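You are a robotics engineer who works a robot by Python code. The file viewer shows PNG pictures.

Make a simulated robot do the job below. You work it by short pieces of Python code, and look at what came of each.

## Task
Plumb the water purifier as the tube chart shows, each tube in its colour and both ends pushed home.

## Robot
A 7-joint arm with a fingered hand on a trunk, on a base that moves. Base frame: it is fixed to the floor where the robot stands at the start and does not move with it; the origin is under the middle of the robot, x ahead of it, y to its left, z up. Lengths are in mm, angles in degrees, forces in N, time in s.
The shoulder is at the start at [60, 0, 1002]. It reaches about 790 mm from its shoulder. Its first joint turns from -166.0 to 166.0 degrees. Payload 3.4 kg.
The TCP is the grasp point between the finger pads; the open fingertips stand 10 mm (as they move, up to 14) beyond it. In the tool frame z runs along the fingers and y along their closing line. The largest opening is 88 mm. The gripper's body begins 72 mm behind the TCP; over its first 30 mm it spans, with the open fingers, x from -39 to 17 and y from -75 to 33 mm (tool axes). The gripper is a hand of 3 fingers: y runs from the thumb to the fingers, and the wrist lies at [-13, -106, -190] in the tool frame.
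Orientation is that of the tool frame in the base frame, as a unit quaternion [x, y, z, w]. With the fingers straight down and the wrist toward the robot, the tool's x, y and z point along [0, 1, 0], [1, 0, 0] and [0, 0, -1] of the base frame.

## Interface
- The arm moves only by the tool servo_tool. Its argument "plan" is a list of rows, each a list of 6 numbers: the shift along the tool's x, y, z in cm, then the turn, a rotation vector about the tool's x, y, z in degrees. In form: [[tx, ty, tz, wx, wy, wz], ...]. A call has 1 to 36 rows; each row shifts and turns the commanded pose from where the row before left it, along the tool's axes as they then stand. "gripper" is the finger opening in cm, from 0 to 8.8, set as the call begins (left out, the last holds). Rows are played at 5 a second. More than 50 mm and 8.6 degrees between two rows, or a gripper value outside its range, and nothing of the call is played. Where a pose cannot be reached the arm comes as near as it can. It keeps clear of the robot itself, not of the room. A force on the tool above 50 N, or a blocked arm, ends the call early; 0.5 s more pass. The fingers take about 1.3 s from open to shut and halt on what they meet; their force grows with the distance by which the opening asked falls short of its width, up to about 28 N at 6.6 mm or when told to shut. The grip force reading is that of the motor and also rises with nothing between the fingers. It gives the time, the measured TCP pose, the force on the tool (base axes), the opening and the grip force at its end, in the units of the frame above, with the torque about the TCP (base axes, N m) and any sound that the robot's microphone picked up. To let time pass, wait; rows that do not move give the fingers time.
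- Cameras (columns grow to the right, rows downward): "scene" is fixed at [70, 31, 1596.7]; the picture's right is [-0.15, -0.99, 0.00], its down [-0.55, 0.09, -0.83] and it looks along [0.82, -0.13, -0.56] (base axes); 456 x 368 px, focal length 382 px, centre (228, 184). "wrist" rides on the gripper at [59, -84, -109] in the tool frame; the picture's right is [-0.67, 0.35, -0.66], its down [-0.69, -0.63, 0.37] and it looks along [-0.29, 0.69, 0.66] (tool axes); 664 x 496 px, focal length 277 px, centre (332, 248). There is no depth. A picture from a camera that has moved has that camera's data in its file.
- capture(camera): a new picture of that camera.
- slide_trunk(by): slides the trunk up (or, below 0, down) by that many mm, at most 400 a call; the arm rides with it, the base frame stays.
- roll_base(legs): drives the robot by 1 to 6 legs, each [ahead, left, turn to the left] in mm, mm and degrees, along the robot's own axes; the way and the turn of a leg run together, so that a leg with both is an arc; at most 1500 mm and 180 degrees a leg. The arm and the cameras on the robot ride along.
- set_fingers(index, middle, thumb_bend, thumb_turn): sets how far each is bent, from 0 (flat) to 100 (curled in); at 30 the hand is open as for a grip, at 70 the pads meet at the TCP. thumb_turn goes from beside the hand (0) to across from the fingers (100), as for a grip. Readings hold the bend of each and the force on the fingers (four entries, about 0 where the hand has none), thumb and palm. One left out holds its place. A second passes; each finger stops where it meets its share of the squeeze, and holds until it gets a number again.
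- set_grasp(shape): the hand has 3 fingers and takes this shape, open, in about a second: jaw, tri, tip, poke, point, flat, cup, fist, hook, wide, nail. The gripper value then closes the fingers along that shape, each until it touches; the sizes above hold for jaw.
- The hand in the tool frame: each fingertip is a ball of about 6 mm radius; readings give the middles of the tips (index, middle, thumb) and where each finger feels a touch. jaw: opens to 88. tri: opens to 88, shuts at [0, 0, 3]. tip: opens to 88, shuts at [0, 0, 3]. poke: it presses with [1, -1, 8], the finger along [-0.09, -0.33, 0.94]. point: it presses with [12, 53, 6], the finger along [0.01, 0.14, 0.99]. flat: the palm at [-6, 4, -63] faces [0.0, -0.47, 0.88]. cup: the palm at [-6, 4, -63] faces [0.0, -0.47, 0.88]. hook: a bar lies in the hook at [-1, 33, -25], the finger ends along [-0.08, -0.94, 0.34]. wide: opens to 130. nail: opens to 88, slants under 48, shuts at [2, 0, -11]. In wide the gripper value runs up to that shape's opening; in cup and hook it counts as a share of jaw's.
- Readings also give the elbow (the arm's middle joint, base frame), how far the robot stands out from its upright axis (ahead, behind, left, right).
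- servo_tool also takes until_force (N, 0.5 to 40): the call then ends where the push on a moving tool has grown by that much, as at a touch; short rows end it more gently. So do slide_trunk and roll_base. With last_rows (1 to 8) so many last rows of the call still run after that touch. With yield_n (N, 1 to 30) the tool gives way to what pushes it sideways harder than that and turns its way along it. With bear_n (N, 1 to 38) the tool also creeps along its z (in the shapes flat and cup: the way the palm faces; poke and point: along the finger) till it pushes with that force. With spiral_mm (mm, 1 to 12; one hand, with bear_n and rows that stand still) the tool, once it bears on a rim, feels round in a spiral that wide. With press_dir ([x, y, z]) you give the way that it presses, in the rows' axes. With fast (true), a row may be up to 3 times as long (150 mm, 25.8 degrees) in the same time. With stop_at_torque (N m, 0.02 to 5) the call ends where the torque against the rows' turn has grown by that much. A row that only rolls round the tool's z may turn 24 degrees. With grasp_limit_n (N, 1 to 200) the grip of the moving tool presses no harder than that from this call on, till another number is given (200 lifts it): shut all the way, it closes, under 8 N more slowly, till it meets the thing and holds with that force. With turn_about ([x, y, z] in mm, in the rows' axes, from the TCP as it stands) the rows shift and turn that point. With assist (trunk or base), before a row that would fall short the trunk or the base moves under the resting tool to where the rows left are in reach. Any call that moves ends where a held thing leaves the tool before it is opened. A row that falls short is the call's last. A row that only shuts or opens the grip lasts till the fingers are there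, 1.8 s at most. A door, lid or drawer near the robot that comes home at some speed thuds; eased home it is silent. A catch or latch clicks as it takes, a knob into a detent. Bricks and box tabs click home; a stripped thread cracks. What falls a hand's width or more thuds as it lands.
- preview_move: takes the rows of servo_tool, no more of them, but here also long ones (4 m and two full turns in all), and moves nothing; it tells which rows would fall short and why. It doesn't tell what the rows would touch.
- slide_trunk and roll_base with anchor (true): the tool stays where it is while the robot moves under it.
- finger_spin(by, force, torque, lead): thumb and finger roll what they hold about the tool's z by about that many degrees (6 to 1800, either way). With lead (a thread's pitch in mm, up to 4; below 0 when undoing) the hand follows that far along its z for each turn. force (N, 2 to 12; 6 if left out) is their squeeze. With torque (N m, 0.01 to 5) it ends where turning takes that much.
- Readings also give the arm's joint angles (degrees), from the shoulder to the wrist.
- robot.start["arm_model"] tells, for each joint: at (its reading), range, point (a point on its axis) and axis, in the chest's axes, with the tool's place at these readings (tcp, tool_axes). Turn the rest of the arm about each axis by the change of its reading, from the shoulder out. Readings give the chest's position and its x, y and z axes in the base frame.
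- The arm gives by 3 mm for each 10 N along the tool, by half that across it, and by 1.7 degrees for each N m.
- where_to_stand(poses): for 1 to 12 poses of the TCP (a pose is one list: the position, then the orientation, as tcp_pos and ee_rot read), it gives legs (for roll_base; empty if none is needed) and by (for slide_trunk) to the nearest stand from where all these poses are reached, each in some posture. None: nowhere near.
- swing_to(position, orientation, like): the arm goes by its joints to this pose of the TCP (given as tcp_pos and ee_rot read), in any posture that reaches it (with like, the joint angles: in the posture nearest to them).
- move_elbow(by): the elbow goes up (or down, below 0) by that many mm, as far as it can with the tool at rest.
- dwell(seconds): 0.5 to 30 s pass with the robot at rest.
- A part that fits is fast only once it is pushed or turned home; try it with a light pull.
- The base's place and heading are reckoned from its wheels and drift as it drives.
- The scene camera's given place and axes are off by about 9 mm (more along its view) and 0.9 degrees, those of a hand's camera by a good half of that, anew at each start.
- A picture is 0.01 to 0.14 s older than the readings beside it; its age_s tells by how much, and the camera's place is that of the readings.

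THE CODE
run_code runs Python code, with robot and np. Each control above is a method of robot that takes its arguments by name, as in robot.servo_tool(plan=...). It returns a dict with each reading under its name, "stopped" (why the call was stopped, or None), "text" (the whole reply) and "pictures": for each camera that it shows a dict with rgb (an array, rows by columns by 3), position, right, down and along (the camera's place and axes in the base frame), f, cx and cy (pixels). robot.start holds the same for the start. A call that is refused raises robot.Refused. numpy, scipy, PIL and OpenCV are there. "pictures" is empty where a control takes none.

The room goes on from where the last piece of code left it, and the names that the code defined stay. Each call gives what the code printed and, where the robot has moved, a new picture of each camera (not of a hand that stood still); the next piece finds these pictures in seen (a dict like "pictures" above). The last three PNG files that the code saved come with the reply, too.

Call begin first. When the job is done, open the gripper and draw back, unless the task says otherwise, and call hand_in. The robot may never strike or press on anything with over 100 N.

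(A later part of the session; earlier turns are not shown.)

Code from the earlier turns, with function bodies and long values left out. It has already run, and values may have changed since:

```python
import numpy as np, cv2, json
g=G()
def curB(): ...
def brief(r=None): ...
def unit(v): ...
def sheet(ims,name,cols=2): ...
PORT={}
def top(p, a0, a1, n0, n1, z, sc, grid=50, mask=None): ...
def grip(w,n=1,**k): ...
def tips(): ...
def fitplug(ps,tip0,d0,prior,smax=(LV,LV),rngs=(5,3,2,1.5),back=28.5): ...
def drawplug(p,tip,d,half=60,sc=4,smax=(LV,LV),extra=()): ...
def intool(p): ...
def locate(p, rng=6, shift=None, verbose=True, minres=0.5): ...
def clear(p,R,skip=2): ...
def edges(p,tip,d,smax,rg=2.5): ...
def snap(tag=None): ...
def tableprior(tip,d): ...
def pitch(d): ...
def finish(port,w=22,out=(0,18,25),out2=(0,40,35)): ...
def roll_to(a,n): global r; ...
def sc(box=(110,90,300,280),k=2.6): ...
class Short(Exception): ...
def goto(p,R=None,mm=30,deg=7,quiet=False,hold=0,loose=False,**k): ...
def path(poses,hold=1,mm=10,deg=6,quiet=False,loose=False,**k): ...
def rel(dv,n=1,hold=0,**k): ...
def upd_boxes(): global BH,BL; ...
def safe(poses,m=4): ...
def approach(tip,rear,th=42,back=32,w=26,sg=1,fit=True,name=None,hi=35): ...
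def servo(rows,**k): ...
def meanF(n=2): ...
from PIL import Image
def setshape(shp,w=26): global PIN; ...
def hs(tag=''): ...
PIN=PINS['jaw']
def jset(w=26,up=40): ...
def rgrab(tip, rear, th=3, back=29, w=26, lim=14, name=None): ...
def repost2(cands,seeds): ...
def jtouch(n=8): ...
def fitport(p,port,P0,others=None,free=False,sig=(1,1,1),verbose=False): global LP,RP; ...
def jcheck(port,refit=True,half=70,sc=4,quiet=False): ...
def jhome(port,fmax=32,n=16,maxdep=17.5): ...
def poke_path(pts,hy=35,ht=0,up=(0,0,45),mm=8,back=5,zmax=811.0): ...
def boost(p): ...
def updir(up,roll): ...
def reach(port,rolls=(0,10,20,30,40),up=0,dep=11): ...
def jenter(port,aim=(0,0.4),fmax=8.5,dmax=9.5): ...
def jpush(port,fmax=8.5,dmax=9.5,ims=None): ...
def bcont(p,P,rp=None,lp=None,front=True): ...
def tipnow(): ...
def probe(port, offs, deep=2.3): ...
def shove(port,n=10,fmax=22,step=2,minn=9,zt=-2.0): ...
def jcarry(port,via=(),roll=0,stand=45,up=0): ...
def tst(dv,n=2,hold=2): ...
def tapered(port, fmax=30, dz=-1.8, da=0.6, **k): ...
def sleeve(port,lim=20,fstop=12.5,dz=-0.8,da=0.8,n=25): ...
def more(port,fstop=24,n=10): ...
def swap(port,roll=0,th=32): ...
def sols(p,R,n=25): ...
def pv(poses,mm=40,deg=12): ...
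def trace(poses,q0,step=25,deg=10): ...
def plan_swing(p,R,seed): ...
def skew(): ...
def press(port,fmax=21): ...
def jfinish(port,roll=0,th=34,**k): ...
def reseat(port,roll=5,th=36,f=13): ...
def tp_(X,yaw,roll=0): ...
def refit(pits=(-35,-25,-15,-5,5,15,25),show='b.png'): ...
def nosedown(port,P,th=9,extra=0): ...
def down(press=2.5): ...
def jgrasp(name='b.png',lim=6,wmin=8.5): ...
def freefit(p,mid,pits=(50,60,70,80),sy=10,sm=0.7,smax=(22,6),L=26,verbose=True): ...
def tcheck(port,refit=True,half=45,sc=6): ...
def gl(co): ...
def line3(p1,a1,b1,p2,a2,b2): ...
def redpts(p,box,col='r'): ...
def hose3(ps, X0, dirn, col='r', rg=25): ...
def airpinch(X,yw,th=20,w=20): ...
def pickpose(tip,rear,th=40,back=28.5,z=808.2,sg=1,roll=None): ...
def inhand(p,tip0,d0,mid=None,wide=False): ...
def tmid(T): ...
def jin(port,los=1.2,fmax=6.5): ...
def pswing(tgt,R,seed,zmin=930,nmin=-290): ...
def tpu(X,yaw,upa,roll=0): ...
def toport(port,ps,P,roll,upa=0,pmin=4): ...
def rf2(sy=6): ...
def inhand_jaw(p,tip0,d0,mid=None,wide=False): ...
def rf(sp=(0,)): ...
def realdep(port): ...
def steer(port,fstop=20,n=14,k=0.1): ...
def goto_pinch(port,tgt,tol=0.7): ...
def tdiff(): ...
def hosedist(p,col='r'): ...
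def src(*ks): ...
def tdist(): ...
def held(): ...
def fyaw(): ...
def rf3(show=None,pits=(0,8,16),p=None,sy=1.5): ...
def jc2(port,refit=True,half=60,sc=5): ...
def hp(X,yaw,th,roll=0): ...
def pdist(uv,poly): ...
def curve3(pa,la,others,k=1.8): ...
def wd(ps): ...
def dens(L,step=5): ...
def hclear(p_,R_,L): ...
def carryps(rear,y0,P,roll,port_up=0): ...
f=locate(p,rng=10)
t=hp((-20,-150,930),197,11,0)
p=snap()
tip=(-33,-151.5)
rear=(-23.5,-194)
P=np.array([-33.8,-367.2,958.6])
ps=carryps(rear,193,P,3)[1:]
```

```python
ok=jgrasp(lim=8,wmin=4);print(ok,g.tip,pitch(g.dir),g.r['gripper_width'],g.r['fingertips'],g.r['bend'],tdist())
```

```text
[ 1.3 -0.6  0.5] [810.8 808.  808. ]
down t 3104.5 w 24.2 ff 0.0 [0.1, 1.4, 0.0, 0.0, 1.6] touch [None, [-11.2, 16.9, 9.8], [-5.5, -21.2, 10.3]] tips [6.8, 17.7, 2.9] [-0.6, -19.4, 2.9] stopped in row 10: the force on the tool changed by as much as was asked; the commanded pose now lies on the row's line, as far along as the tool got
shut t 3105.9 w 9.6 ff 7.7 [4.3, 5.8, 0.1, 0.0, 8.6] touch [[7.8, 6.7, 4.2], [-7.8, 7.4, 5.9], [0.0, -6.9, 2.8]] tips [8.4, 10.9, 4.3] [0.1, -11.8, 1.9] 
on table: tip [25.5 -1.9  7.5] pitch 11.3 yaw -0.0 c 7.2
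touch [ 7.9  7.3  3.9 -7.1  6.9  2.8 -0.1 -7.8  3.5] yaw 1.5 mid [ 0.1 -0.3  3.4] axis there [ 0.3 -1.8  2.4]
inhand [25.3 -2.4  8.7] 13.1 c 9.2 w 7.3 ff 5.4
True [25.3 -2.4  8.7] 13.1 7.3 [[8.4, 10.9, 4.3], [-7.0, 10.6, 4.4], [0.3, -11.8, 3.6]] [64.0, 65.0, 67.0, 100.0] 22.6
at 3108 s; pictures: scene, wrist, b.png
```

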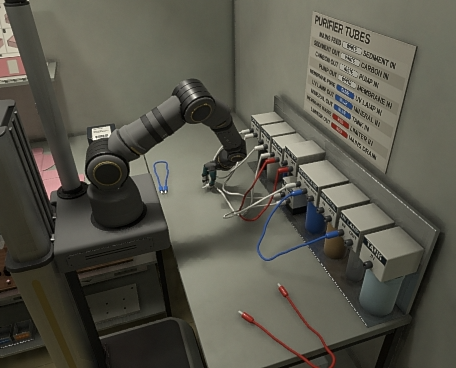

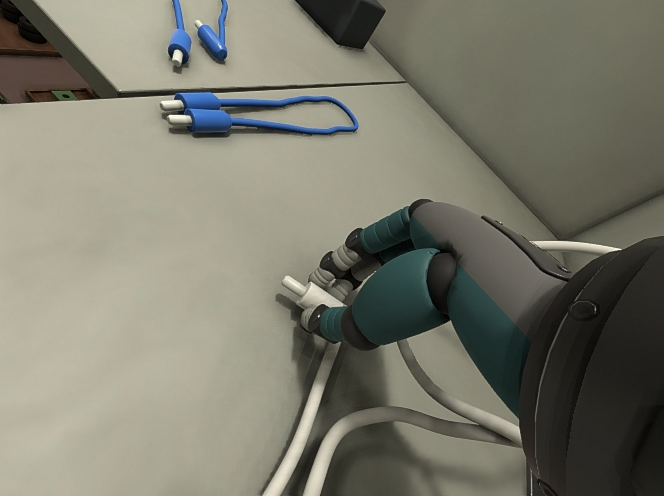

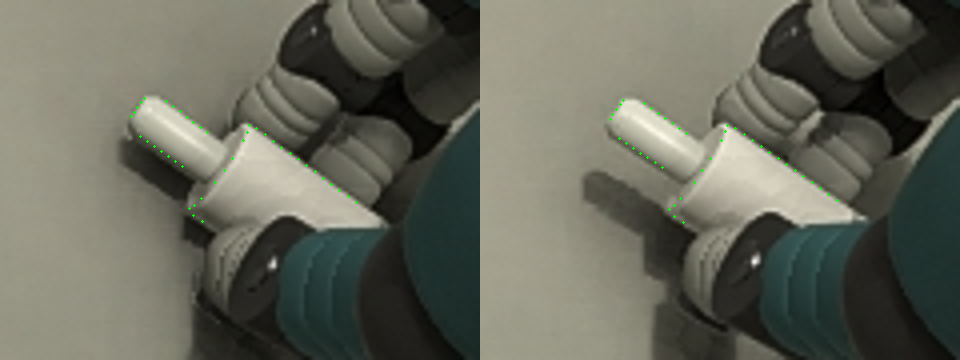

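```python
def log2(n=6,dt=0.5):
    for i in range(n):
        g.r=robot.dwell(seconds=dt);t=g.r.get('touch')
        print(g.r['time'],'w',g.r['gripper_width'],'ff',g.r['finger_force'],g.r['finger forces'][:5],'td',tdist(),g.r['bend'],g.r['fingertips'],t)
log2(5);rf3('a.png',pits=(6,13))
```

```text
3108.2 w 8.4 ff 5.6 [3.5, 2.7, 0.0, 0.0, 6.3] td 22.4 [64.0, 65.0, 66.0, 100.0] [[8.4, 10.9, 4.3], [-7.0, 10.6, 4.4], [1.0, -11.7, 2.5]] [[8.4, 6.2, 3.2], [-7.4, 6.3, 3.7], [1.2, -7.6, 3.5]]
3108.8 w 8.4 ff 5.5 [3.6, 2.7, 0.1, 0.0, 6.3] td 22.4 [64.0, 65.0, 66.0, 100.0] [[8.4, 10.9, 4.3], [-7.0, 10.6, 4.4], [1.0, -11.7, 2.5]] [[8.0, 6.8, 4.8], [-7.4, 7.0, 2.9], [0.7, -8.0, 3.7]]
3109.3 w 8.4 ff 5.5 [3.5, 2.6, 0.1, 0.0, 6.2] td 22.4 [64.0, 65.0, 66.0, 100.0] [[8.4, 10.9, 4.3], [-7.0, 10.6, 4.4], [1.0, -11.7, 2.5]] [[8.0, 7.7, 3.9], [-6.4, 6.7, 2.6], [1.4, -8.4, 3.1]]
3109.8 w 8.4 ff 6.0 [3.6, 2.7, 0.1, 0.1, 6.2] td 22.4 [64.0, 65.0, 66.0, 100.0] [[8.4, 10.9, 4.3], [-7.0, 10.6, 4.4], [1.0, -11.7, 2.5]] [[8.2, 6.8, 3.6], [-7.2, 7.3, 2.8], [1.4, -7.5, 2.8]]
3110.3 w 8.5 ff 5.4 [3.8, 2.6, 0.1, 0.0, 6.5] td 22.4 [65.0, 65.0, 65.0, 100.0] [[7.2, 10.8, 4.2], [-7.0, 10.6, 4.4], [1.0, -11.7, 2.5]] [[6.9, 7.4, 4.4], [-6.8, 7.1, 3.6], [1.4, -8.7, 3.0]]
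rf3 [25.1 -1.1  9.5] pitch 12.3 yaw 0.6 fyaw 0.8 c [np.float64(10.3), np.float64(23.1)] td 22.4 [3.8, 2.6, 0.1, 0.0, 6.5] t 3110.3
at 3110 s; pictures: scene, wrist, a.png
```

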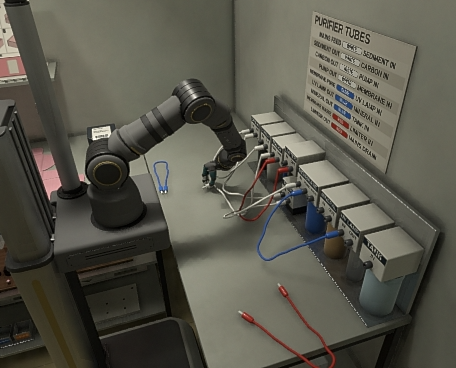

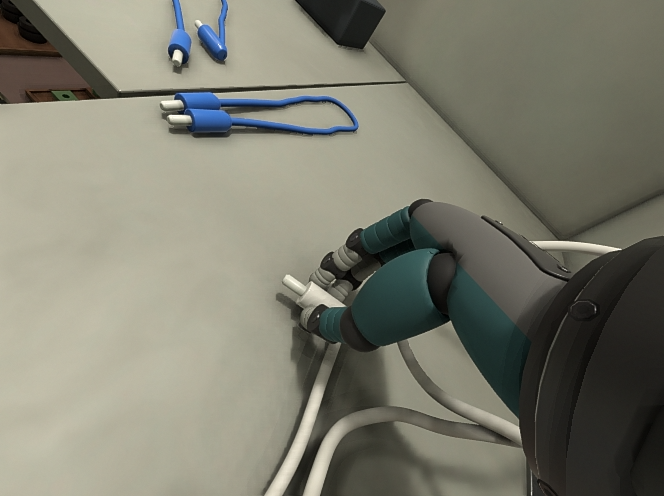

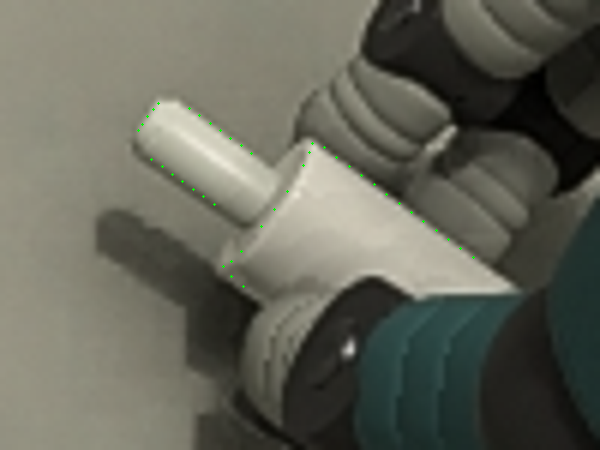

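```python
ps=carryps((-25,-194),193,P,3)[1:-1]
path(safe(ps[:3]),mm=14,deg=6,hold=1,quiet=True);im1=rf3(pits=(6,13));brief()
if held() and 4<pitch(g.dir)<22:
    ps=carryps((-25,-194),193,P,3)[1:-1]
    path(safe(ps[3:]),mm=14,deg=6,hold=1,quiet=True);im2=rf3(pits=(pitch(g.dir),pitch(g.dir)-7));brief()
    f=locate(g.last,verbose=False,minres=0.35);print('located',f(PORT['Si']) if f else None);sheet([im1,im2],'a.png',2)
```

```text
rf3 [25.7 -3.8  7.6] pitch 6.8 yaw -4.8 fyaw -6.7 c [np.float64(11.5), np.float64(11.8)] td 23.6 [3.3, 2.8, 0.0, 0.0, 6.2] t 3115.2
t 3115.2 B [ -18.3 -220.3  939. ] F [ 0.5 -0.1 -0.2] w 7.8 ff 5.7 q [ 15.  29.  60. 126.  86. -40. -54.] 
rf3 [24.6 -3.3  7.6] pitch 9.3 yaw -4.0 fyaw -3.8 c [np.float64(14.9), np.float64(15.1)] td 22.2 [4.1, 4.0, 0.0, 0.1, 8.4] t 3118.7
t 3118.7 B [ -35.4 -300.   965.2] F [-0.2 -0.3  0.2] w 9.6 ff 8.2 q [ -16.   58.   43.   62.  121. -100.  -26.] 
located [ -34.4 -367.9  959.2]
at 3119 s; pictures: scene, wrist, a.png
```

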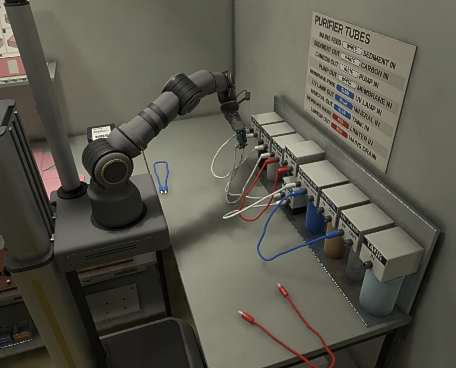

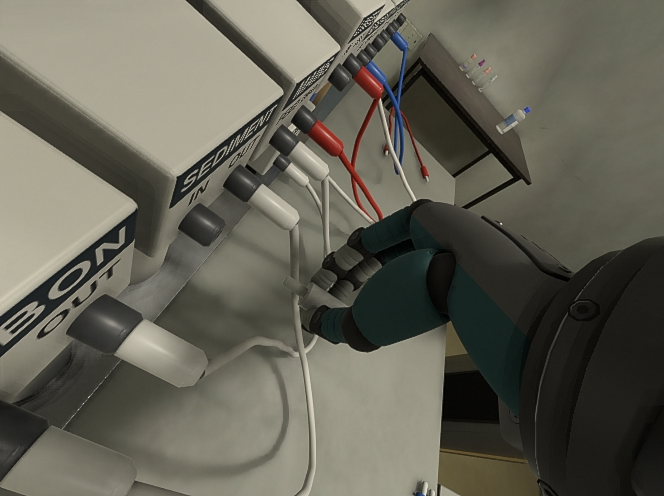

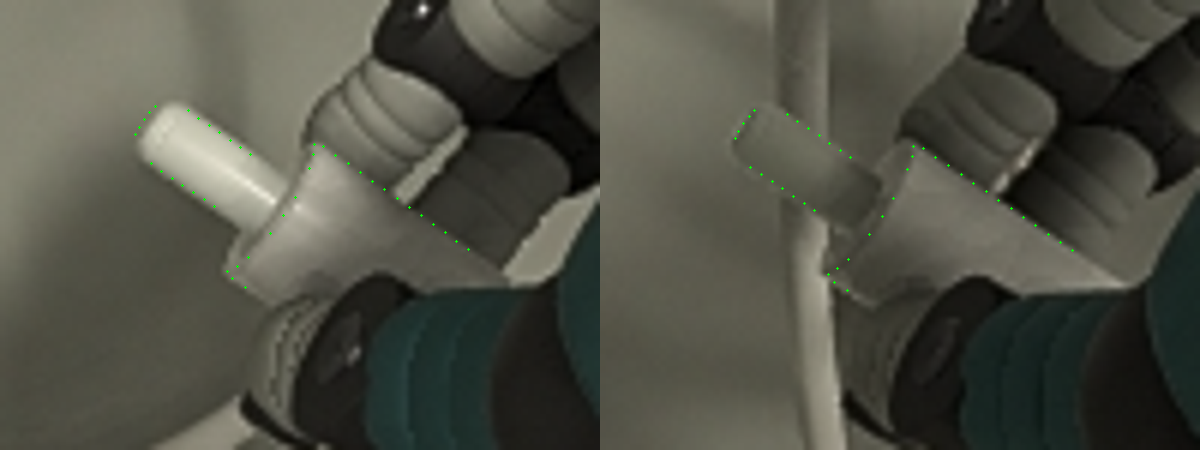

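```python
g.jyaw=-0.02;g.jmid=np.array([0.1,-0.5,3.5]);g.dir=unit([np.cos(np.radians(11.5)),-0.02,np.sin(np.radians(11.5))]);g.tip=np.array([25.0,-1.9,8.7])
g.P=np.array([-34.3,-367.6,958.9]);g.P0=g.P.copy()
pv([tpu(g.P+[0,14,1],0,3,4),tpu(g.P+[0,-10,1],0,3,4)]);print(clear(*tpu(g.P+[0,-7,1],0,3,4)))
goto(*tpu(g.P+[0.5,14,1.5],0,3,4),mm=7,deg=4,hold=1,quiet=True);im=jcheck('Si');Image.fromarray(im).save('b.png');brief()
```

```text
every row is in reach
fingertips at the last pose, as now bent (base frame): [[1233.0, -241.0, 961.0], [1231.0, -228.0, 957.0], [1254.0, -230.0, 961.0]]
(2.3, 2, 31)
off [ 0.3 13.7  1.6] dir [-0.1  2. ] | hand [25.2 -1.5  9.7] 12.6 c 11.8 | P [ -35.2 -366.8  958.8] 12.2 | F [-0.7 -0.1 -1. ] ff 8.0 w 8.4 
t 3120.1 B [ -36.3 -326.2  963.3] F [-0.7 -0.1 -1. ] w 8.4 ff 8.0 q [-15.  56.  42.  66. 116. -92. -24.]
at 3120 s; pictures: scene, wrist, b.png
```

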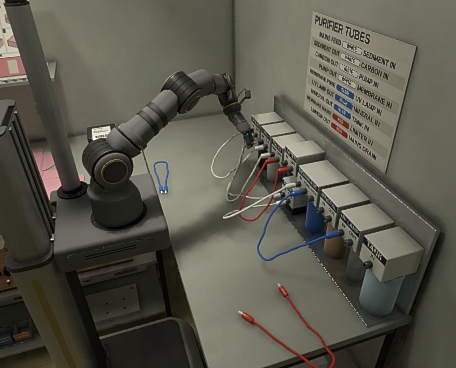

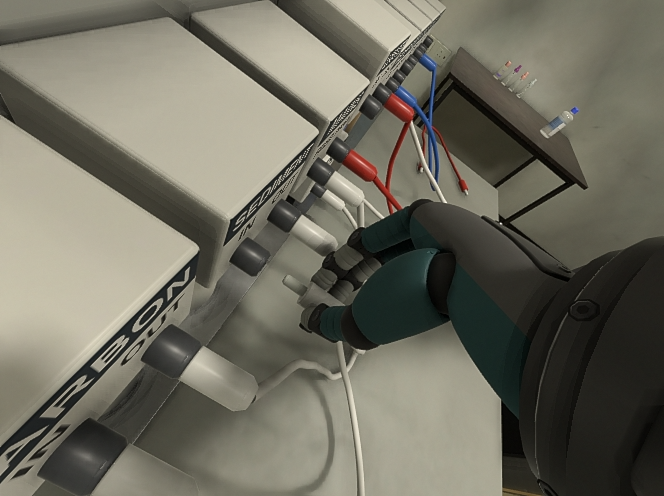

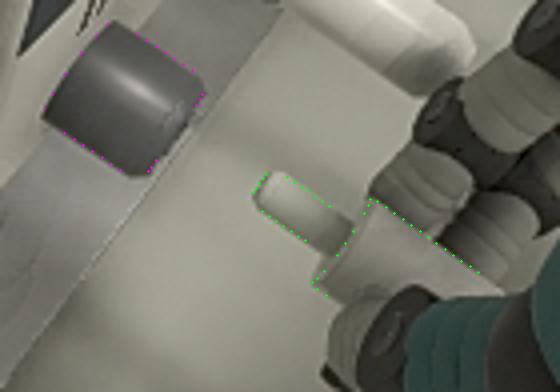

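```python
ok=jin('Si',los=1.6,fmax=6.5);print(ok,g.dep);hs()
```

```text
off [0.8 6.4 2. ] dir [-0.2  1.9] | hand [25.5 -1.5  9.9] 12.8 c 10.6 | P [ -35.4 -367.4  959.1] 12.8 | F [0.1 0.7 0.3] ff 7.8 w 8.3 
off [1.3 2.9 1.1] dir [ 0.6 -1.1] | hand [25.3 -1.7 11.1] 15.7 c 8.5 | P [ -36.4 -367.9  958.3] 6.1 | F [-1.1 -0.2 -0.2] ff 7.9 w 7.2 
off [1.2 2.8 0.9] dir [ 0.5 -1.2] | hand [25.2 -1.7 11.3] 16.0 c 8.6 | P [ -36.3 -367.9  958.5] 5.3 | F [ 1.5 -0.4 -0.5] ff 8.4 w 7.2 
off [1.5 0.8 1.5] dir [ 0.5 -1.2] | hand [25.3 -1.7 11.1] 16.0 c 0 | P [ -35.3 -367.2  957.3] 5.3 | F [-0.3 -0.1 -0. ] ff 7.9 w 7.2 
off [ 1.  -0.7  0.8] dir [ 0.5 -1.3] | hand [25.3 -1.7 11.1] 16.0 c 0 | P [ -34.9 -367.5  957.4] 4.9 | F [ 0.1  0.3 -0.5] ff 7.6 w 7.2 
off [ 0.7 -1.4  1.1] dir [ 0.5 -1.2] | hand [25.3 -1.7 11.1] 16.0 c 0 | P [ -35.1 -366.2  957.5] 4.0 | F [-0.2  0.5 -0.1] ff 8.3 w 7.3 
off [ 1.  -3.   0.5] dir [ 0.5 -1.3] | hand [25.3 -1.7 11.1] 16.0 c 0 | P [ -35.  -367.9  957.1] 5.2 | F [-0.3  0.6 -0.2] ff 7.6 w 8.8 
off [ 1.2 -4.1  1. ] dir [ 0.4 -1.4] | hand [25.3 -1.7 11.1] 16.0 c 0 | P [ -34.5 -366.8  958.7] 3.9 | F [-0.7  2.3 -0.2] ff 7.7 w 8.8 
off [ 0.6 -4.7  0.7] dir [ 0.4 -1.4] | hand [25.3 -1.7 11.1] 16.0 c 0 | P [ -35.1 -367.5  958.6] 4.0 | F [-0.4  3.3  0.2] ff 7.7 w 8.7 
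off [ 0.6 -5.8  0.5] dir [ 0.4 -1.4] | hand [25.3 -1.7 11.1] 16.0 c 0 | P [ -34.4 -366.1  957.8] 5.0 | F [-1.   4.4 -0.4] ff 7.9 w 8.7 
off [ 0.9 -7.6  1.4] dir [ 0.5 -1.3] | hand [25.3 -1.7 11.1] 16.0 c 0 | P [ -35.8 -367.8  958.9] 3.7 | F [-0.8  4.3 -0.5] ff 8.4 w 9.2 
off [ 0.7 -8.5  1.5] dir [ 0.5 -1.3] | hand [25.3 -1.7 11.1] 16.0 c 0 | P [ -34.4 -366.5  957.6] 3.5 | F [0.9 3.8 0.7] ff 7.9 w 9.2 
off [ 1.  -9.9  1.2] dir [ 0.3 -1.3] | hand [25.3 -1.7 11.1] 16.0 c 0 | P [ -35.2 -367.4  958.5] 2.6 | F [-0.4  5.6  0.1] ff 8.0 w 9.1 
off [  0.8 -10.4   1.3] dir [ 0.4 -1.4] | hand [25.3 -1.7 11.1] 16.0 c 0 | P [ -35.2 -368.   957.8] 2.8 | F [0.8 7.3 0.4] ff 8.4 w 9.0 
True 10.36675587031317
 t 3130.5 w 9.0 ff 8.4 [4.3, 5.4, 0.0, 0.0, 8.9] touch [[6.1, 7.3, 3.1], [-8.0, 7.1, 2.5], [-1.4, -7.8, 3.1]] tips [5.3, 9.7, 2.2] [-0.9, -13.1, 3.6]
at 3131 s; pictures: scene, wrist, a.png
```

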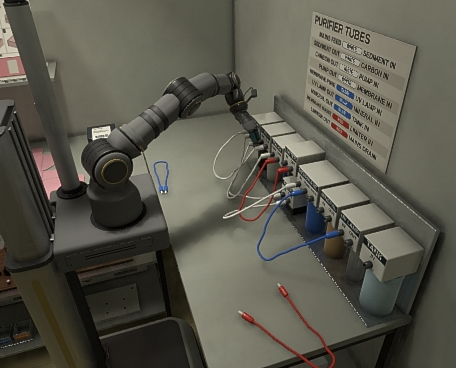

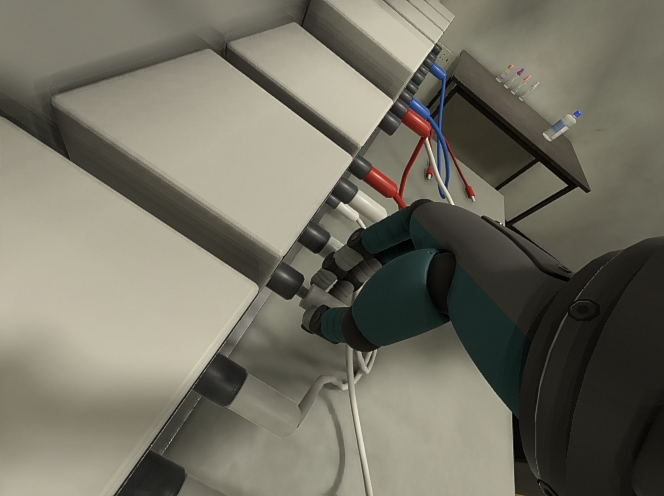

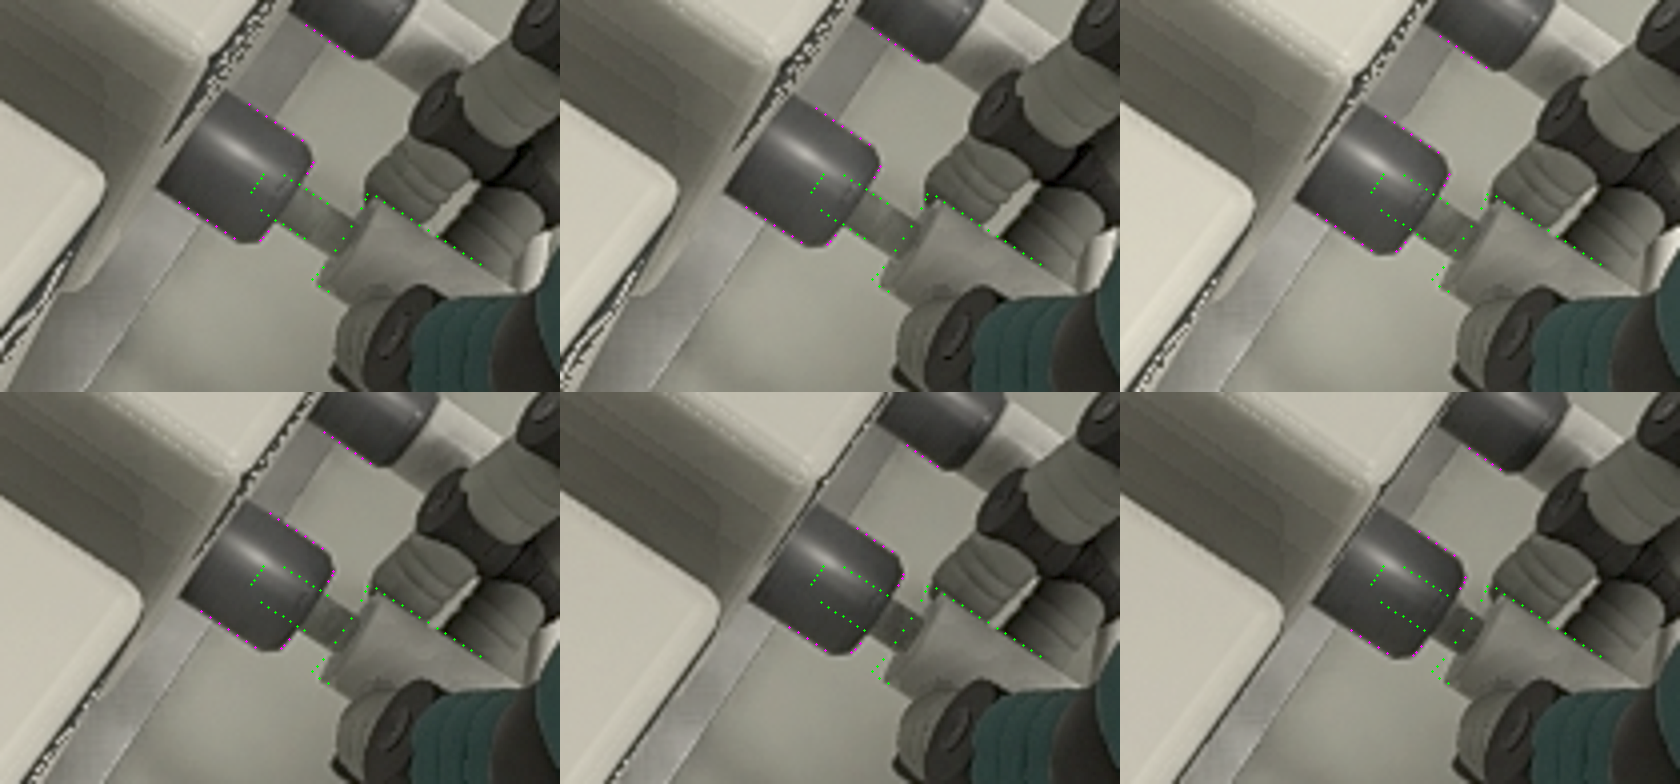

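```python
swap('Si',2,34);goto_pinch('Si',[0.8,32.5-g.dep,0.3])
grip(0,4,grasp_limit_n=20);hs();print(tdiff(),tdist(),meanF())
```

```text
seat [ 0.3 -6.8 -0.2] [ -1.  -57.3   1.5] 10.4
clear (2.1, 2, 31) (1.8, 2, 31)
pinch at [ 0.6 25.5 -0.4]
 t 3143.6 w 8.8 ff 19.6 [19.4, 0.0, 0.1, 0.0, 19.2] touch [[0.3, 8.6, 3.1], None, [0.7, -6.1, 3.3]] tips [2.0, 11.4, 2.9] [-0.2, -10.3, 2.0] 
[array([-1.7, -2.8,  0.2]), array([0.9, 4.2, 1.3])] 21.7 [ 0.  -0.3  0.5]
at 3144 s; pictures: scene, wrist, b.png
```

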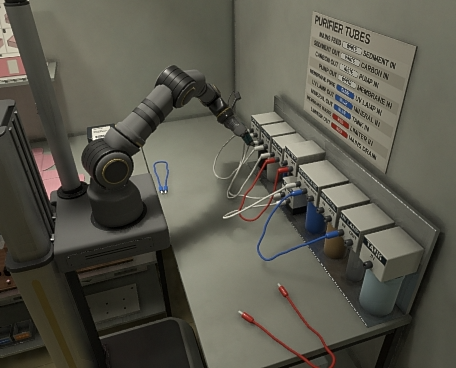

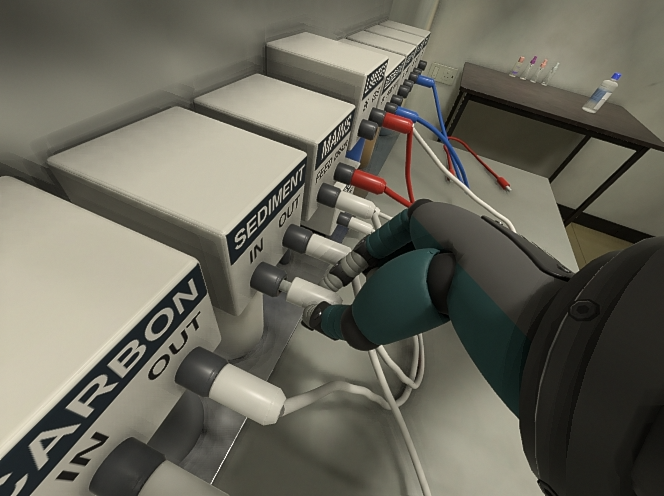

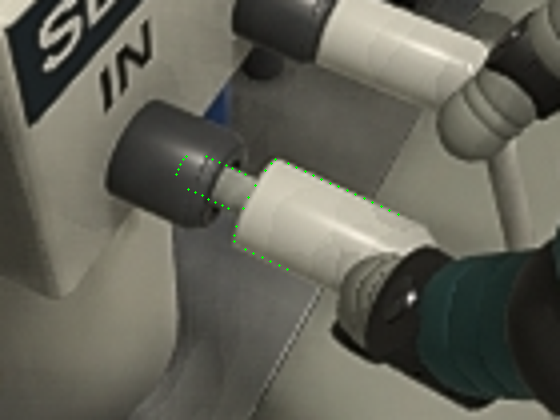

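```python
ok=press('Si');print('snapped',ok);hs()
if ok: finish('Si',w=20);upd_boxes()
```

```text
[ 0.2 -0.3  0.4]
   depth 6.9 lat [ 0.2 -0.2] dir [1.6 1.8] c 11.6 F [ 0.2 -0.3  0.4] w 8.8 19.9 
  dep 7.0 dir [1.4 1.9] F [-0.2  3.1  0.3] pinch [ 1.2 25.   0.3] w 8.8 19.6 
  dep 7.1 dir [1.4 1.7] F [-1.3  5.6  0. ] pinch [ 1.3 24.3  0.8] w 8.9 19.9 
  dep 7.4 dir [1.3 0.8] F [-0.7  7.9  0.3] pinch [ 1.2 23.6  1. ] w 8.9 20.3 
  dep 8.1 dir [1.6 0.3] F [-1.3 10.3 -0.6] pinch [ 1.5 22.8  1.6] w 8.9 19.9 
   depth 8.2 lat [ 0.2 -0.2] dir [2.  0.4] c 11.6 F [-1.3 10.4 -0.8] w 8.4 27.6 
  dep 8.4 dir [2.5 0.9] F [-0.6 11.7  0. ] pinch [ 1.3 22.3  1.5] w 8.4 28.5 
  dep 8.5 dir [2.5 0.1] F [-0.1 13.5 -0.3] pinch [ 1.  21.7  1.6] w 8.4 28.4 
   ** 3151.8 heard: snap
  dep 12.1 dir [ 0.8 -1.1] F [ 0.  14.2  0. ] pinch [ 1.5 18.9  1.5] w 8.3 27.9 ['heard: snap']
  dep 12.9 dir [ 0.7 -0.4] F [-0.  12.7  0.2] pinch [ 1.6 18.   1.1] w 8.3 27.6 
  dep 12.9 dir [ 0.6 -0.1] F [ 0.3 14.6 -0.1] pinch [ 1.7 17.7  1. ] w 8.4 28.2 
snapped True
 t 3153.1 w 8.4 ff 28.2 [26.6, 0.0, 0.0, 0.0, 26.9] touch [[-0.8, 7.4, 2.3], None, [-0.4, -6.0, 2.1]] tips [0.1, 11.1, 2.4] [-0.8, -10.4, 2.1] 
seat [  0.2 -12.9  -0.1] [ -0.5 -57.3   0.9] 11.6
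DONE ['Mp', 'Ui', 'Po', 'Mi', 'Pi', 'Co', 'So', 'Ci', 'Dr', 'Lo', 'Fe', 'Si']
at 3159 s; pictures: scene, wrist, a.png, b.png
```

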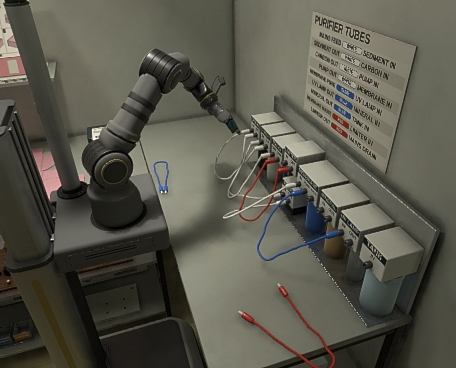

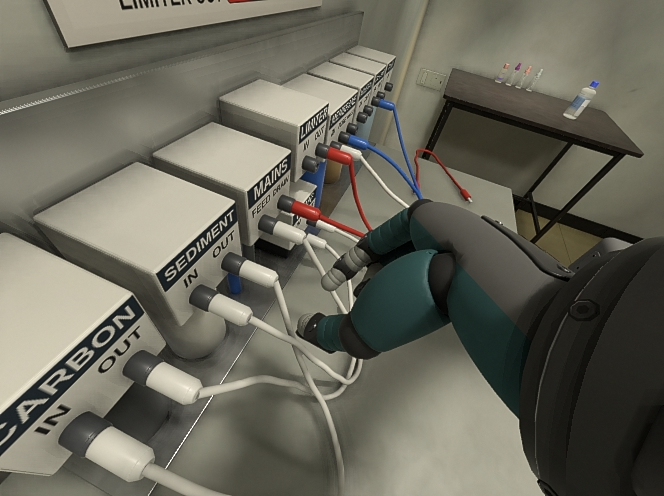

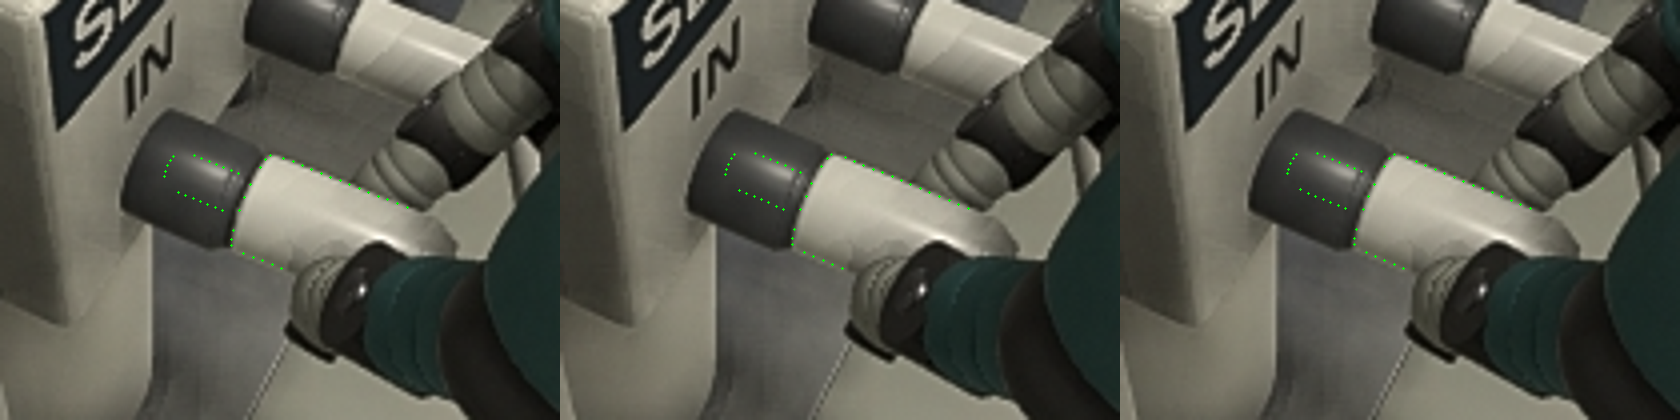

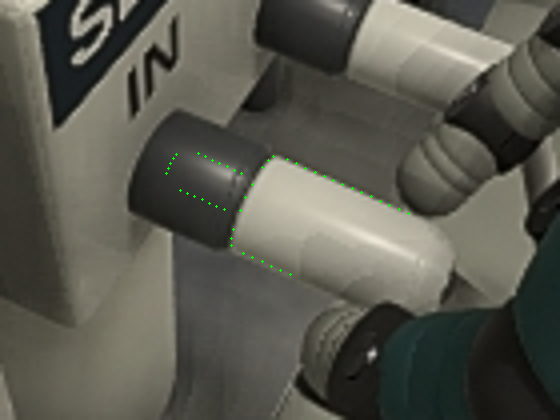

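```python
ps=[hp((-70,-240,1020),0,25,0),hp((-250,-225,1020),0,15,0),hp((-470,-190,960),0,5,0)];print(wd(ps));pv(ps)
path(safe(ps,15),mm=30,hold=2,quiet=True);brief();p1=snap()
Image.fromarray(top(p1,-780,-380,-380,20,805,2.5,20)).save('a.png')
```

```text
[417, 333, 316]
every row is in reach
fingertips at the last pose, as now bent (base frame): [[771.0, -149.0, 961.0], [788.0, -135.0, 1004.0], [803.0, -144.0, 961.0]]
t 3163.3 B [-471.4 -187.2  964. ] F [ 0.2 -0.1  0.5] w 21.5 ff 0.0 q [ 39.  10.  21. 128. 119. -43. -61.]
at 3163 s; pictures: scene, wrist, a.png
```

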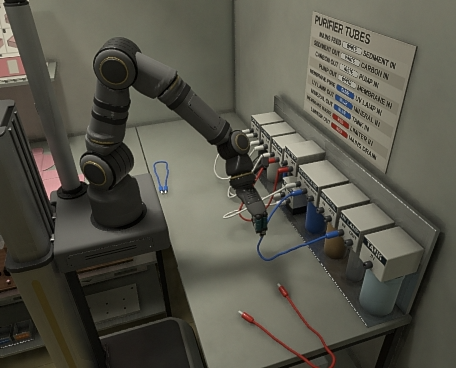

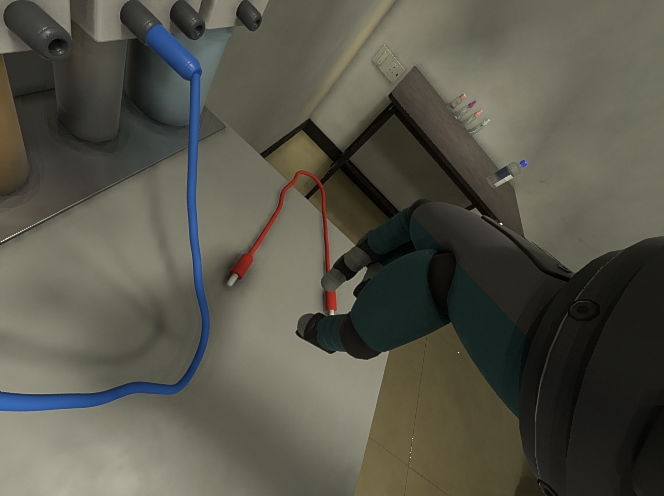

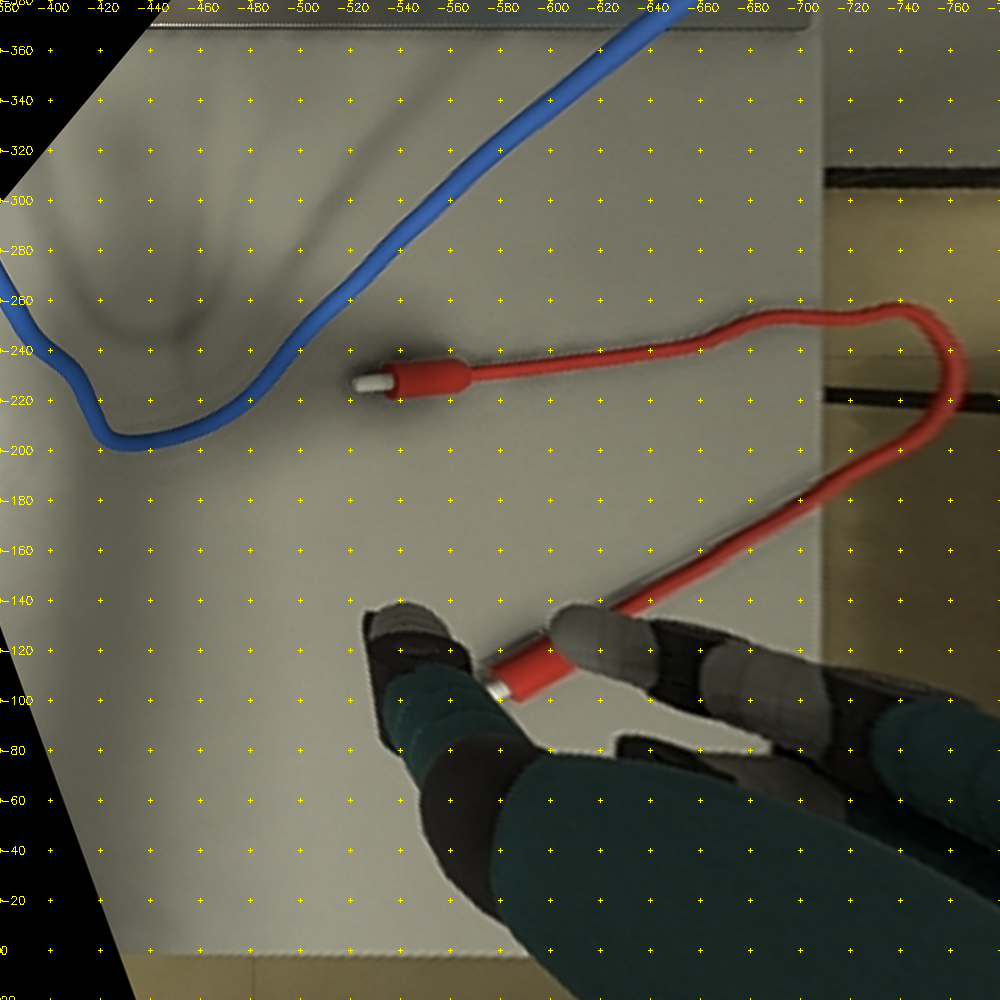

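```python
setshape('nail',26);hs()
tip=(-521,-226);rear=(-566,-231)
g.dir=unit([np.cos(np.radians(6)),0,np.sin(np.radians(6))]);g.tip=PIN+g.dir*27
P=PORT['Mw']+[-1.2,0.6,0]
pp,Rp=pickpose(tip,rear,6,27);pre=(pp+[0,0,45],Rp)
ps=[tpu((-515,-215,850),96,5,0),tpu((-470,-170,930),70,15,4),tpu((-410,-230,975),25,12,8),tpu(P+[0,40,3],0,3,12),tpu(P+[0,-10,0],0,3,12)]
print(wd([pre]+ps))
for seed in (g.r['joint angles'],[110,-60,125,100,20,30,80],[5,50,-51,100,21,60,132],[60,50,20,110,-60,30,30]):
    Q,e,m,st_=trace([pre,(pp,Rp)]+ps,seed);print(round(e,1),'margin',m.round(0),'step',round(st_),'pick',Q[0].round(0),'port',Q[-1].round(0))
pv([hp((-520,-150,930),50,5,0),pre]+ps,40,10)
```

```text
t 3166.6 w 26.6 ff 0.0 [0.0, 0.1, 0.1, 0.0, 0.0] touch None tips [2.4, 19.4, -10.6] [1.2, -19.5, -10.2] 
[430, 433, 331, 273, 401, 449]
0.0 margin [92. 60. 79.  9. 83. 71. 73.] step 77 pick [ 72.  51.  26.  97.  36.  27. -93.] port [-12.  37. -26.  91. -12.  44.  93.]
203.4 margin [ 1.  1. 36.  9. 64. 18.  1.] step 25 pick [163. -83. 105. 102. -56. -91.  73.] port [ 138.  -83.   82.   93. -100.  -70.  171.]
537.8 margin [113.  62.  63.   9.  75.  54.   1.] step 219 pick [ 19.  52. -36.  98.  89.  56. 171.] port [-12.  37. -26.  91. -12.  44.  93.]
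0.0 margin [81. 59. 79.  9. 83. 71. 74.] step 77 pick [ 83.  56.  41.  97.   8.  23. -73.] port [-12.  37. -26.  91. -12.  44.  93.]
every row is in reach
fingertips at the last pose, as now bent (base frame): [[874.0, -297.0, 954.0], [887.0, -281.0, 985.0], [912.0, -289.0, 962.0]]
at 3167 s; pictures: scene, wrist
```

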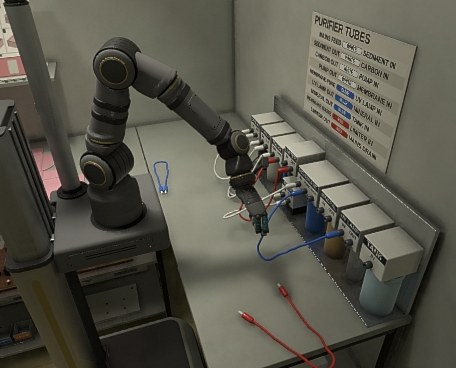

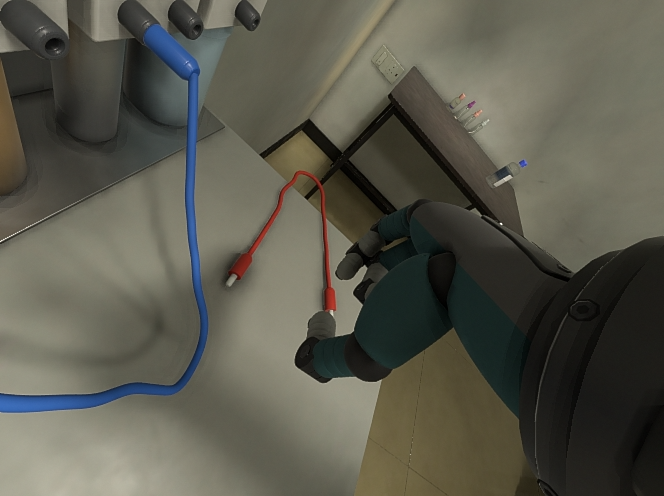

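```python
path(safe([hp((-520,-150,930),50,5,0),(pp+[0,25,75],Rp)],10),mm=25,quiet=True)
try: approach(tip,rear,th=6,back=27,name='c.png',hi=30,w=26)
except Short as ex: print('SHORT',ex)
```

```text
clear (23.3, 5, 'table') (53.3, 5, 'table')
t 3173.1 B [-546.5 -230.6  809.7] F [-0.4  0.5 -0.7] w 26.6 ff 0.1 q [ 88.  66.  46.  96. -12.  21. -61.] 
fit [-519.3 -225.   807.6] [57.2  4.1 -0.2] 6.4
at 3173 s; pictures: scene, wrist, c.png
```

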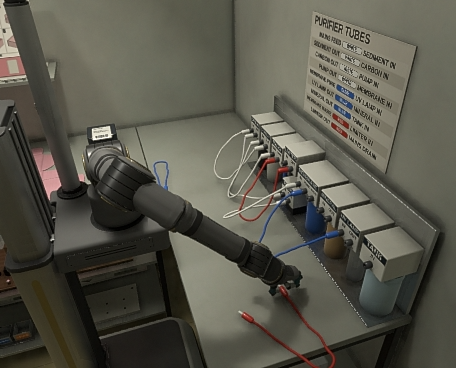

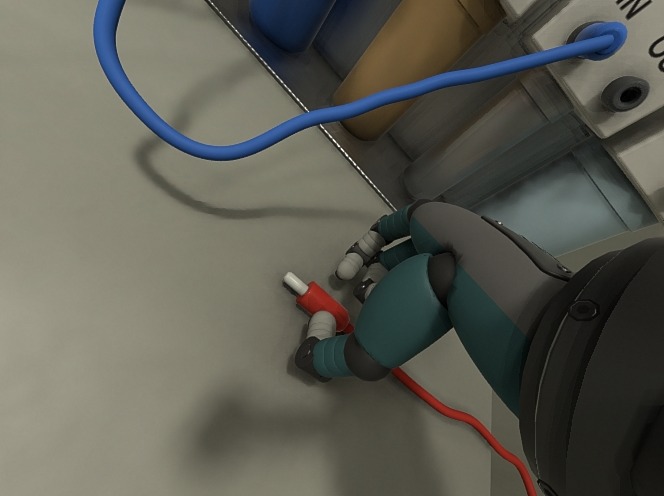

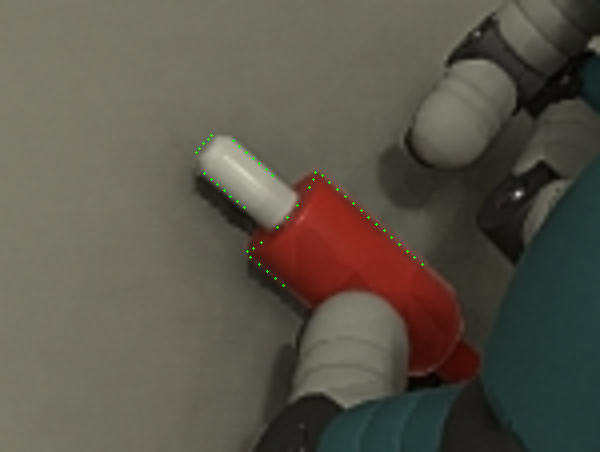

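```python
def nfit(show=None,pits=(0,8),p=None,sy=5):
    p=p or snap();q_=boost(intool(p));res=[];mid=g.jmid
    def pr(tip,d):
        c=tip+d*((mid-tip)@d);return np.concatenate([(c-mid)/np.array([.6,.6,1.0]),[d[1]*57.3/sy]])
    for pit in pits:
        d=unit([np.cos(np.radians(pit)),g.dir[1],np.sin(np.radians(pit))])
        t1,d1,c=fitplug([q_],mid+d*((g.tip-mid)@g.dir),d,pr,smax=(22,10),rngs=(4,2.5,1.5))
        e,gm=edges(q_,t1,d1,(22,10),rg=0.8);c+=np.sum(1-np.clip(gm/30,0,1));res.append((c,t1,d1))
    res.sort(key=lambda x:x[0]);c,t_,d_=res[0];g.c=c
    if c<20: g.tip,g.dir=t_,d_
    print('nfit',t_,'pitch',pitch(d_),'yaw',round(d_[1]*57.3,1),'c',[round(float(r[0]),1) for r in res],'td',tdist(),'w',g.r['gripper_width'],g.r['finger forces'][:5],'t',g.r['time'])
    im=drawplug(intool(p),t_,d_,half=55,sc=5,smax=(22,10))
    if show: Image.fromarray(im).save(show)
    return im
def ngrasp(lim=5):
    tp,d,th,back,sg=g.pl;pp,Rp=pickpose(tp,tp-d,th,back,sg=sg)
    goto(pp+[0,0,6],Rp,mm=4,quiet=True,hold=1)
    rel([0,0,-10],10,0,until_force=2.5);print(curB()[0]-pp,tips()[[0,2],2]);hs('down')
    servo([[0]*6]*4,gripper=0,grasp_limit_n=lim,bear_n=3);hs('shut');print(curB()[0]-pp)
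    p=snap();t_,d_,c=fitplug([p],tp,d,tableprior,smax=(22,10),rngs=(5,3,2,1.5));t0,R0=p['tool'];g.tip=R0.T@(t_-t0);g.dir=R0.T@d_
    F_=np.array(g.r['fingertips']);m=(F_[0]+F_[2])/2;ax=g.tip+g.dir*((m-g.tip)@g.dir)
    print('on table',g.tip,pitch(g.dir),round(g.dir[1]*57.3,1),'c',round(c,1),'tips mid',m,'axis there',ax)
    im0=drawplug(p,t_,d_,half=55,sc=5,smax=(22,10))
    rel([0,0,16],2,1);T=[]
    for i in range(3):
        t=g.r.get('touch')
        if t and t[0] and t[2]: T.append([t[0],t[2]])
        g.r=robot.dwell(seconds=0.5)
    if not T: print('lost');return False
    T=np.mean(T,0);print('touch',T.ravel());g.jmid=T.mean(0);im1=nfit();sheet([im0,im1],'b.png',2);return True
print(ngrasp(5))
```

```text
[-1.1  0.7 -1.6] [806.3 806.3]
down t 3176.6 w 26.0 ff 0.1 [0.0, 1.8, 0.0, 0.1, 0.0] touch [None, [-8.8, 1.5, -19.2], None] tips [2.4, 19.4, -10.6] [1.4, -19.1, -10.7] stopped in row 10: the force on the tool changed by as much as was asked; the commanded pose now lies on the row's line, as far along as the tool got
shut t 3179.0 w 10.6 ff 4.7 [7.1, 0.1, 0.0, 0.0, 5.1] touch [[3.1, 7.3, -9.2], None, [2.3, -9.0, -11.0]] tips [2.9, 9.1, -10.5] [2.4, -14.1, -11.7] 
[-2.2  0.5 -3.5]
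on table [ 29.9   4.1 -11. ] 6.0 13.9 c 7.0 tips mid [  2.6  -2.5 -11.1] axis there [  3.   -2.6 -13.9]
touch [  2.    5.9 -10.9   1.7  -9.2 -12.1]
nfit [ 29.4   0.6 -16. ] pitch -9.0 yaw 4.4 c [31.4, 37.0] td 22.9 w 9.8 [4.1, 0.1, 0.0, 0.0, 4.1] t 3181.5
True
at 3181 s; pictures: scene, wrist, b.png
```

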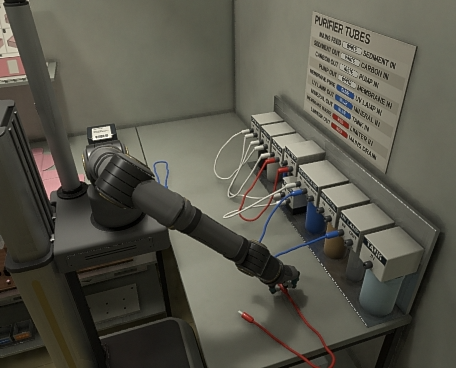

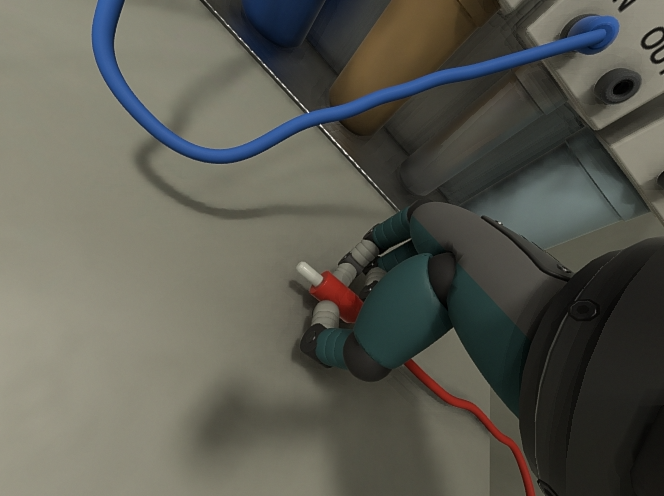

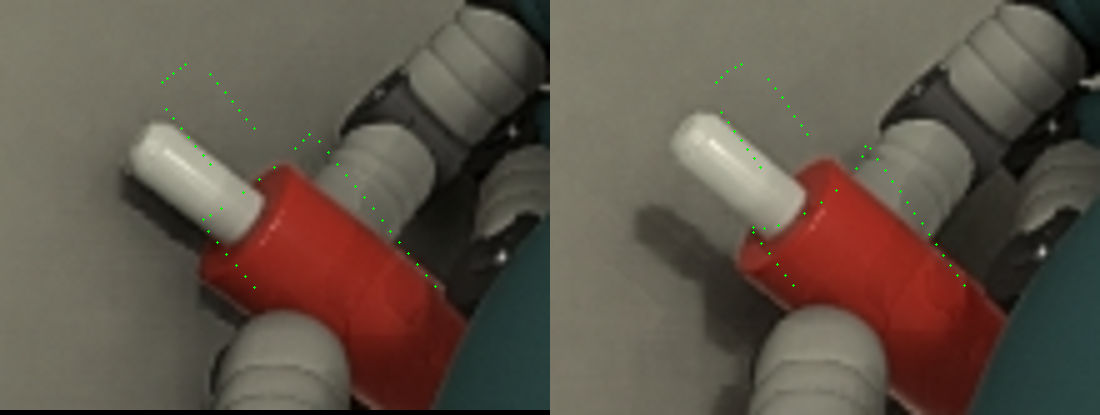

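```python
g.dir=unit([1,0,0.05]);g.tip=g.jmid+g.dir*27;ims=[nfit(pits=(-4,4))]
rel([0,0,30],3,1);ims.append(nfit(pits=(pitch(g.dir),pitch(g.dir)-8)));hs()
g.r=robot.dwell(seconds=2);ims.append(nfit(pits=(pitch(g.dir),pitch(g.dir)-8)));hs();sheet(ims,'a.png',3)
```

```text
nfit [27.6 -0.2 -6.3] pitch 10.1 yaw 3.4 c [10.0, 10.1] td 22.9 w 9.8 [4.1, 0.1, 0.0, 0.0, 4.1] t 3181.5
nfit [27.6  0.4 -7.5] pitch 7.1 yaw 4.8 c [8.9, 9.0] td 22.9 w 9.8 [4.0, 0.1, 0.0, 0.0, 4.1] t 3182.5
 t 3182.5 w 9.8 ff 4.8 [4.0, 0.1, 0.0, 0.0, 4.1] touch [[1.8, 6.2, -10.4], None, [2.2, -8.7, -12.2]] tips [2.7, 8.8, -9.8] [2.4, -14.1, -11.7] 
nfit [27.6  0.4 -7.5] pitch 7.1 yaw 4.9 c [9.0, 9.2] td 22.9 w 9.8 [4.1, 0.0, 0.0, 0.0, 4.1] t 3184.7
 t 3184.7 w 9.8 ff 5.4 [4.1, 0.0, 0.0, 0.0, 4.1] touch [[1.6, 5.5, -11.3], None, [2.0, -8.7, -11.7]] tips [2.7, 8.8, -9.8] [2.4, -14.1, -11.7]
at 3185 s; pictures: scene, wrist, a.png
```

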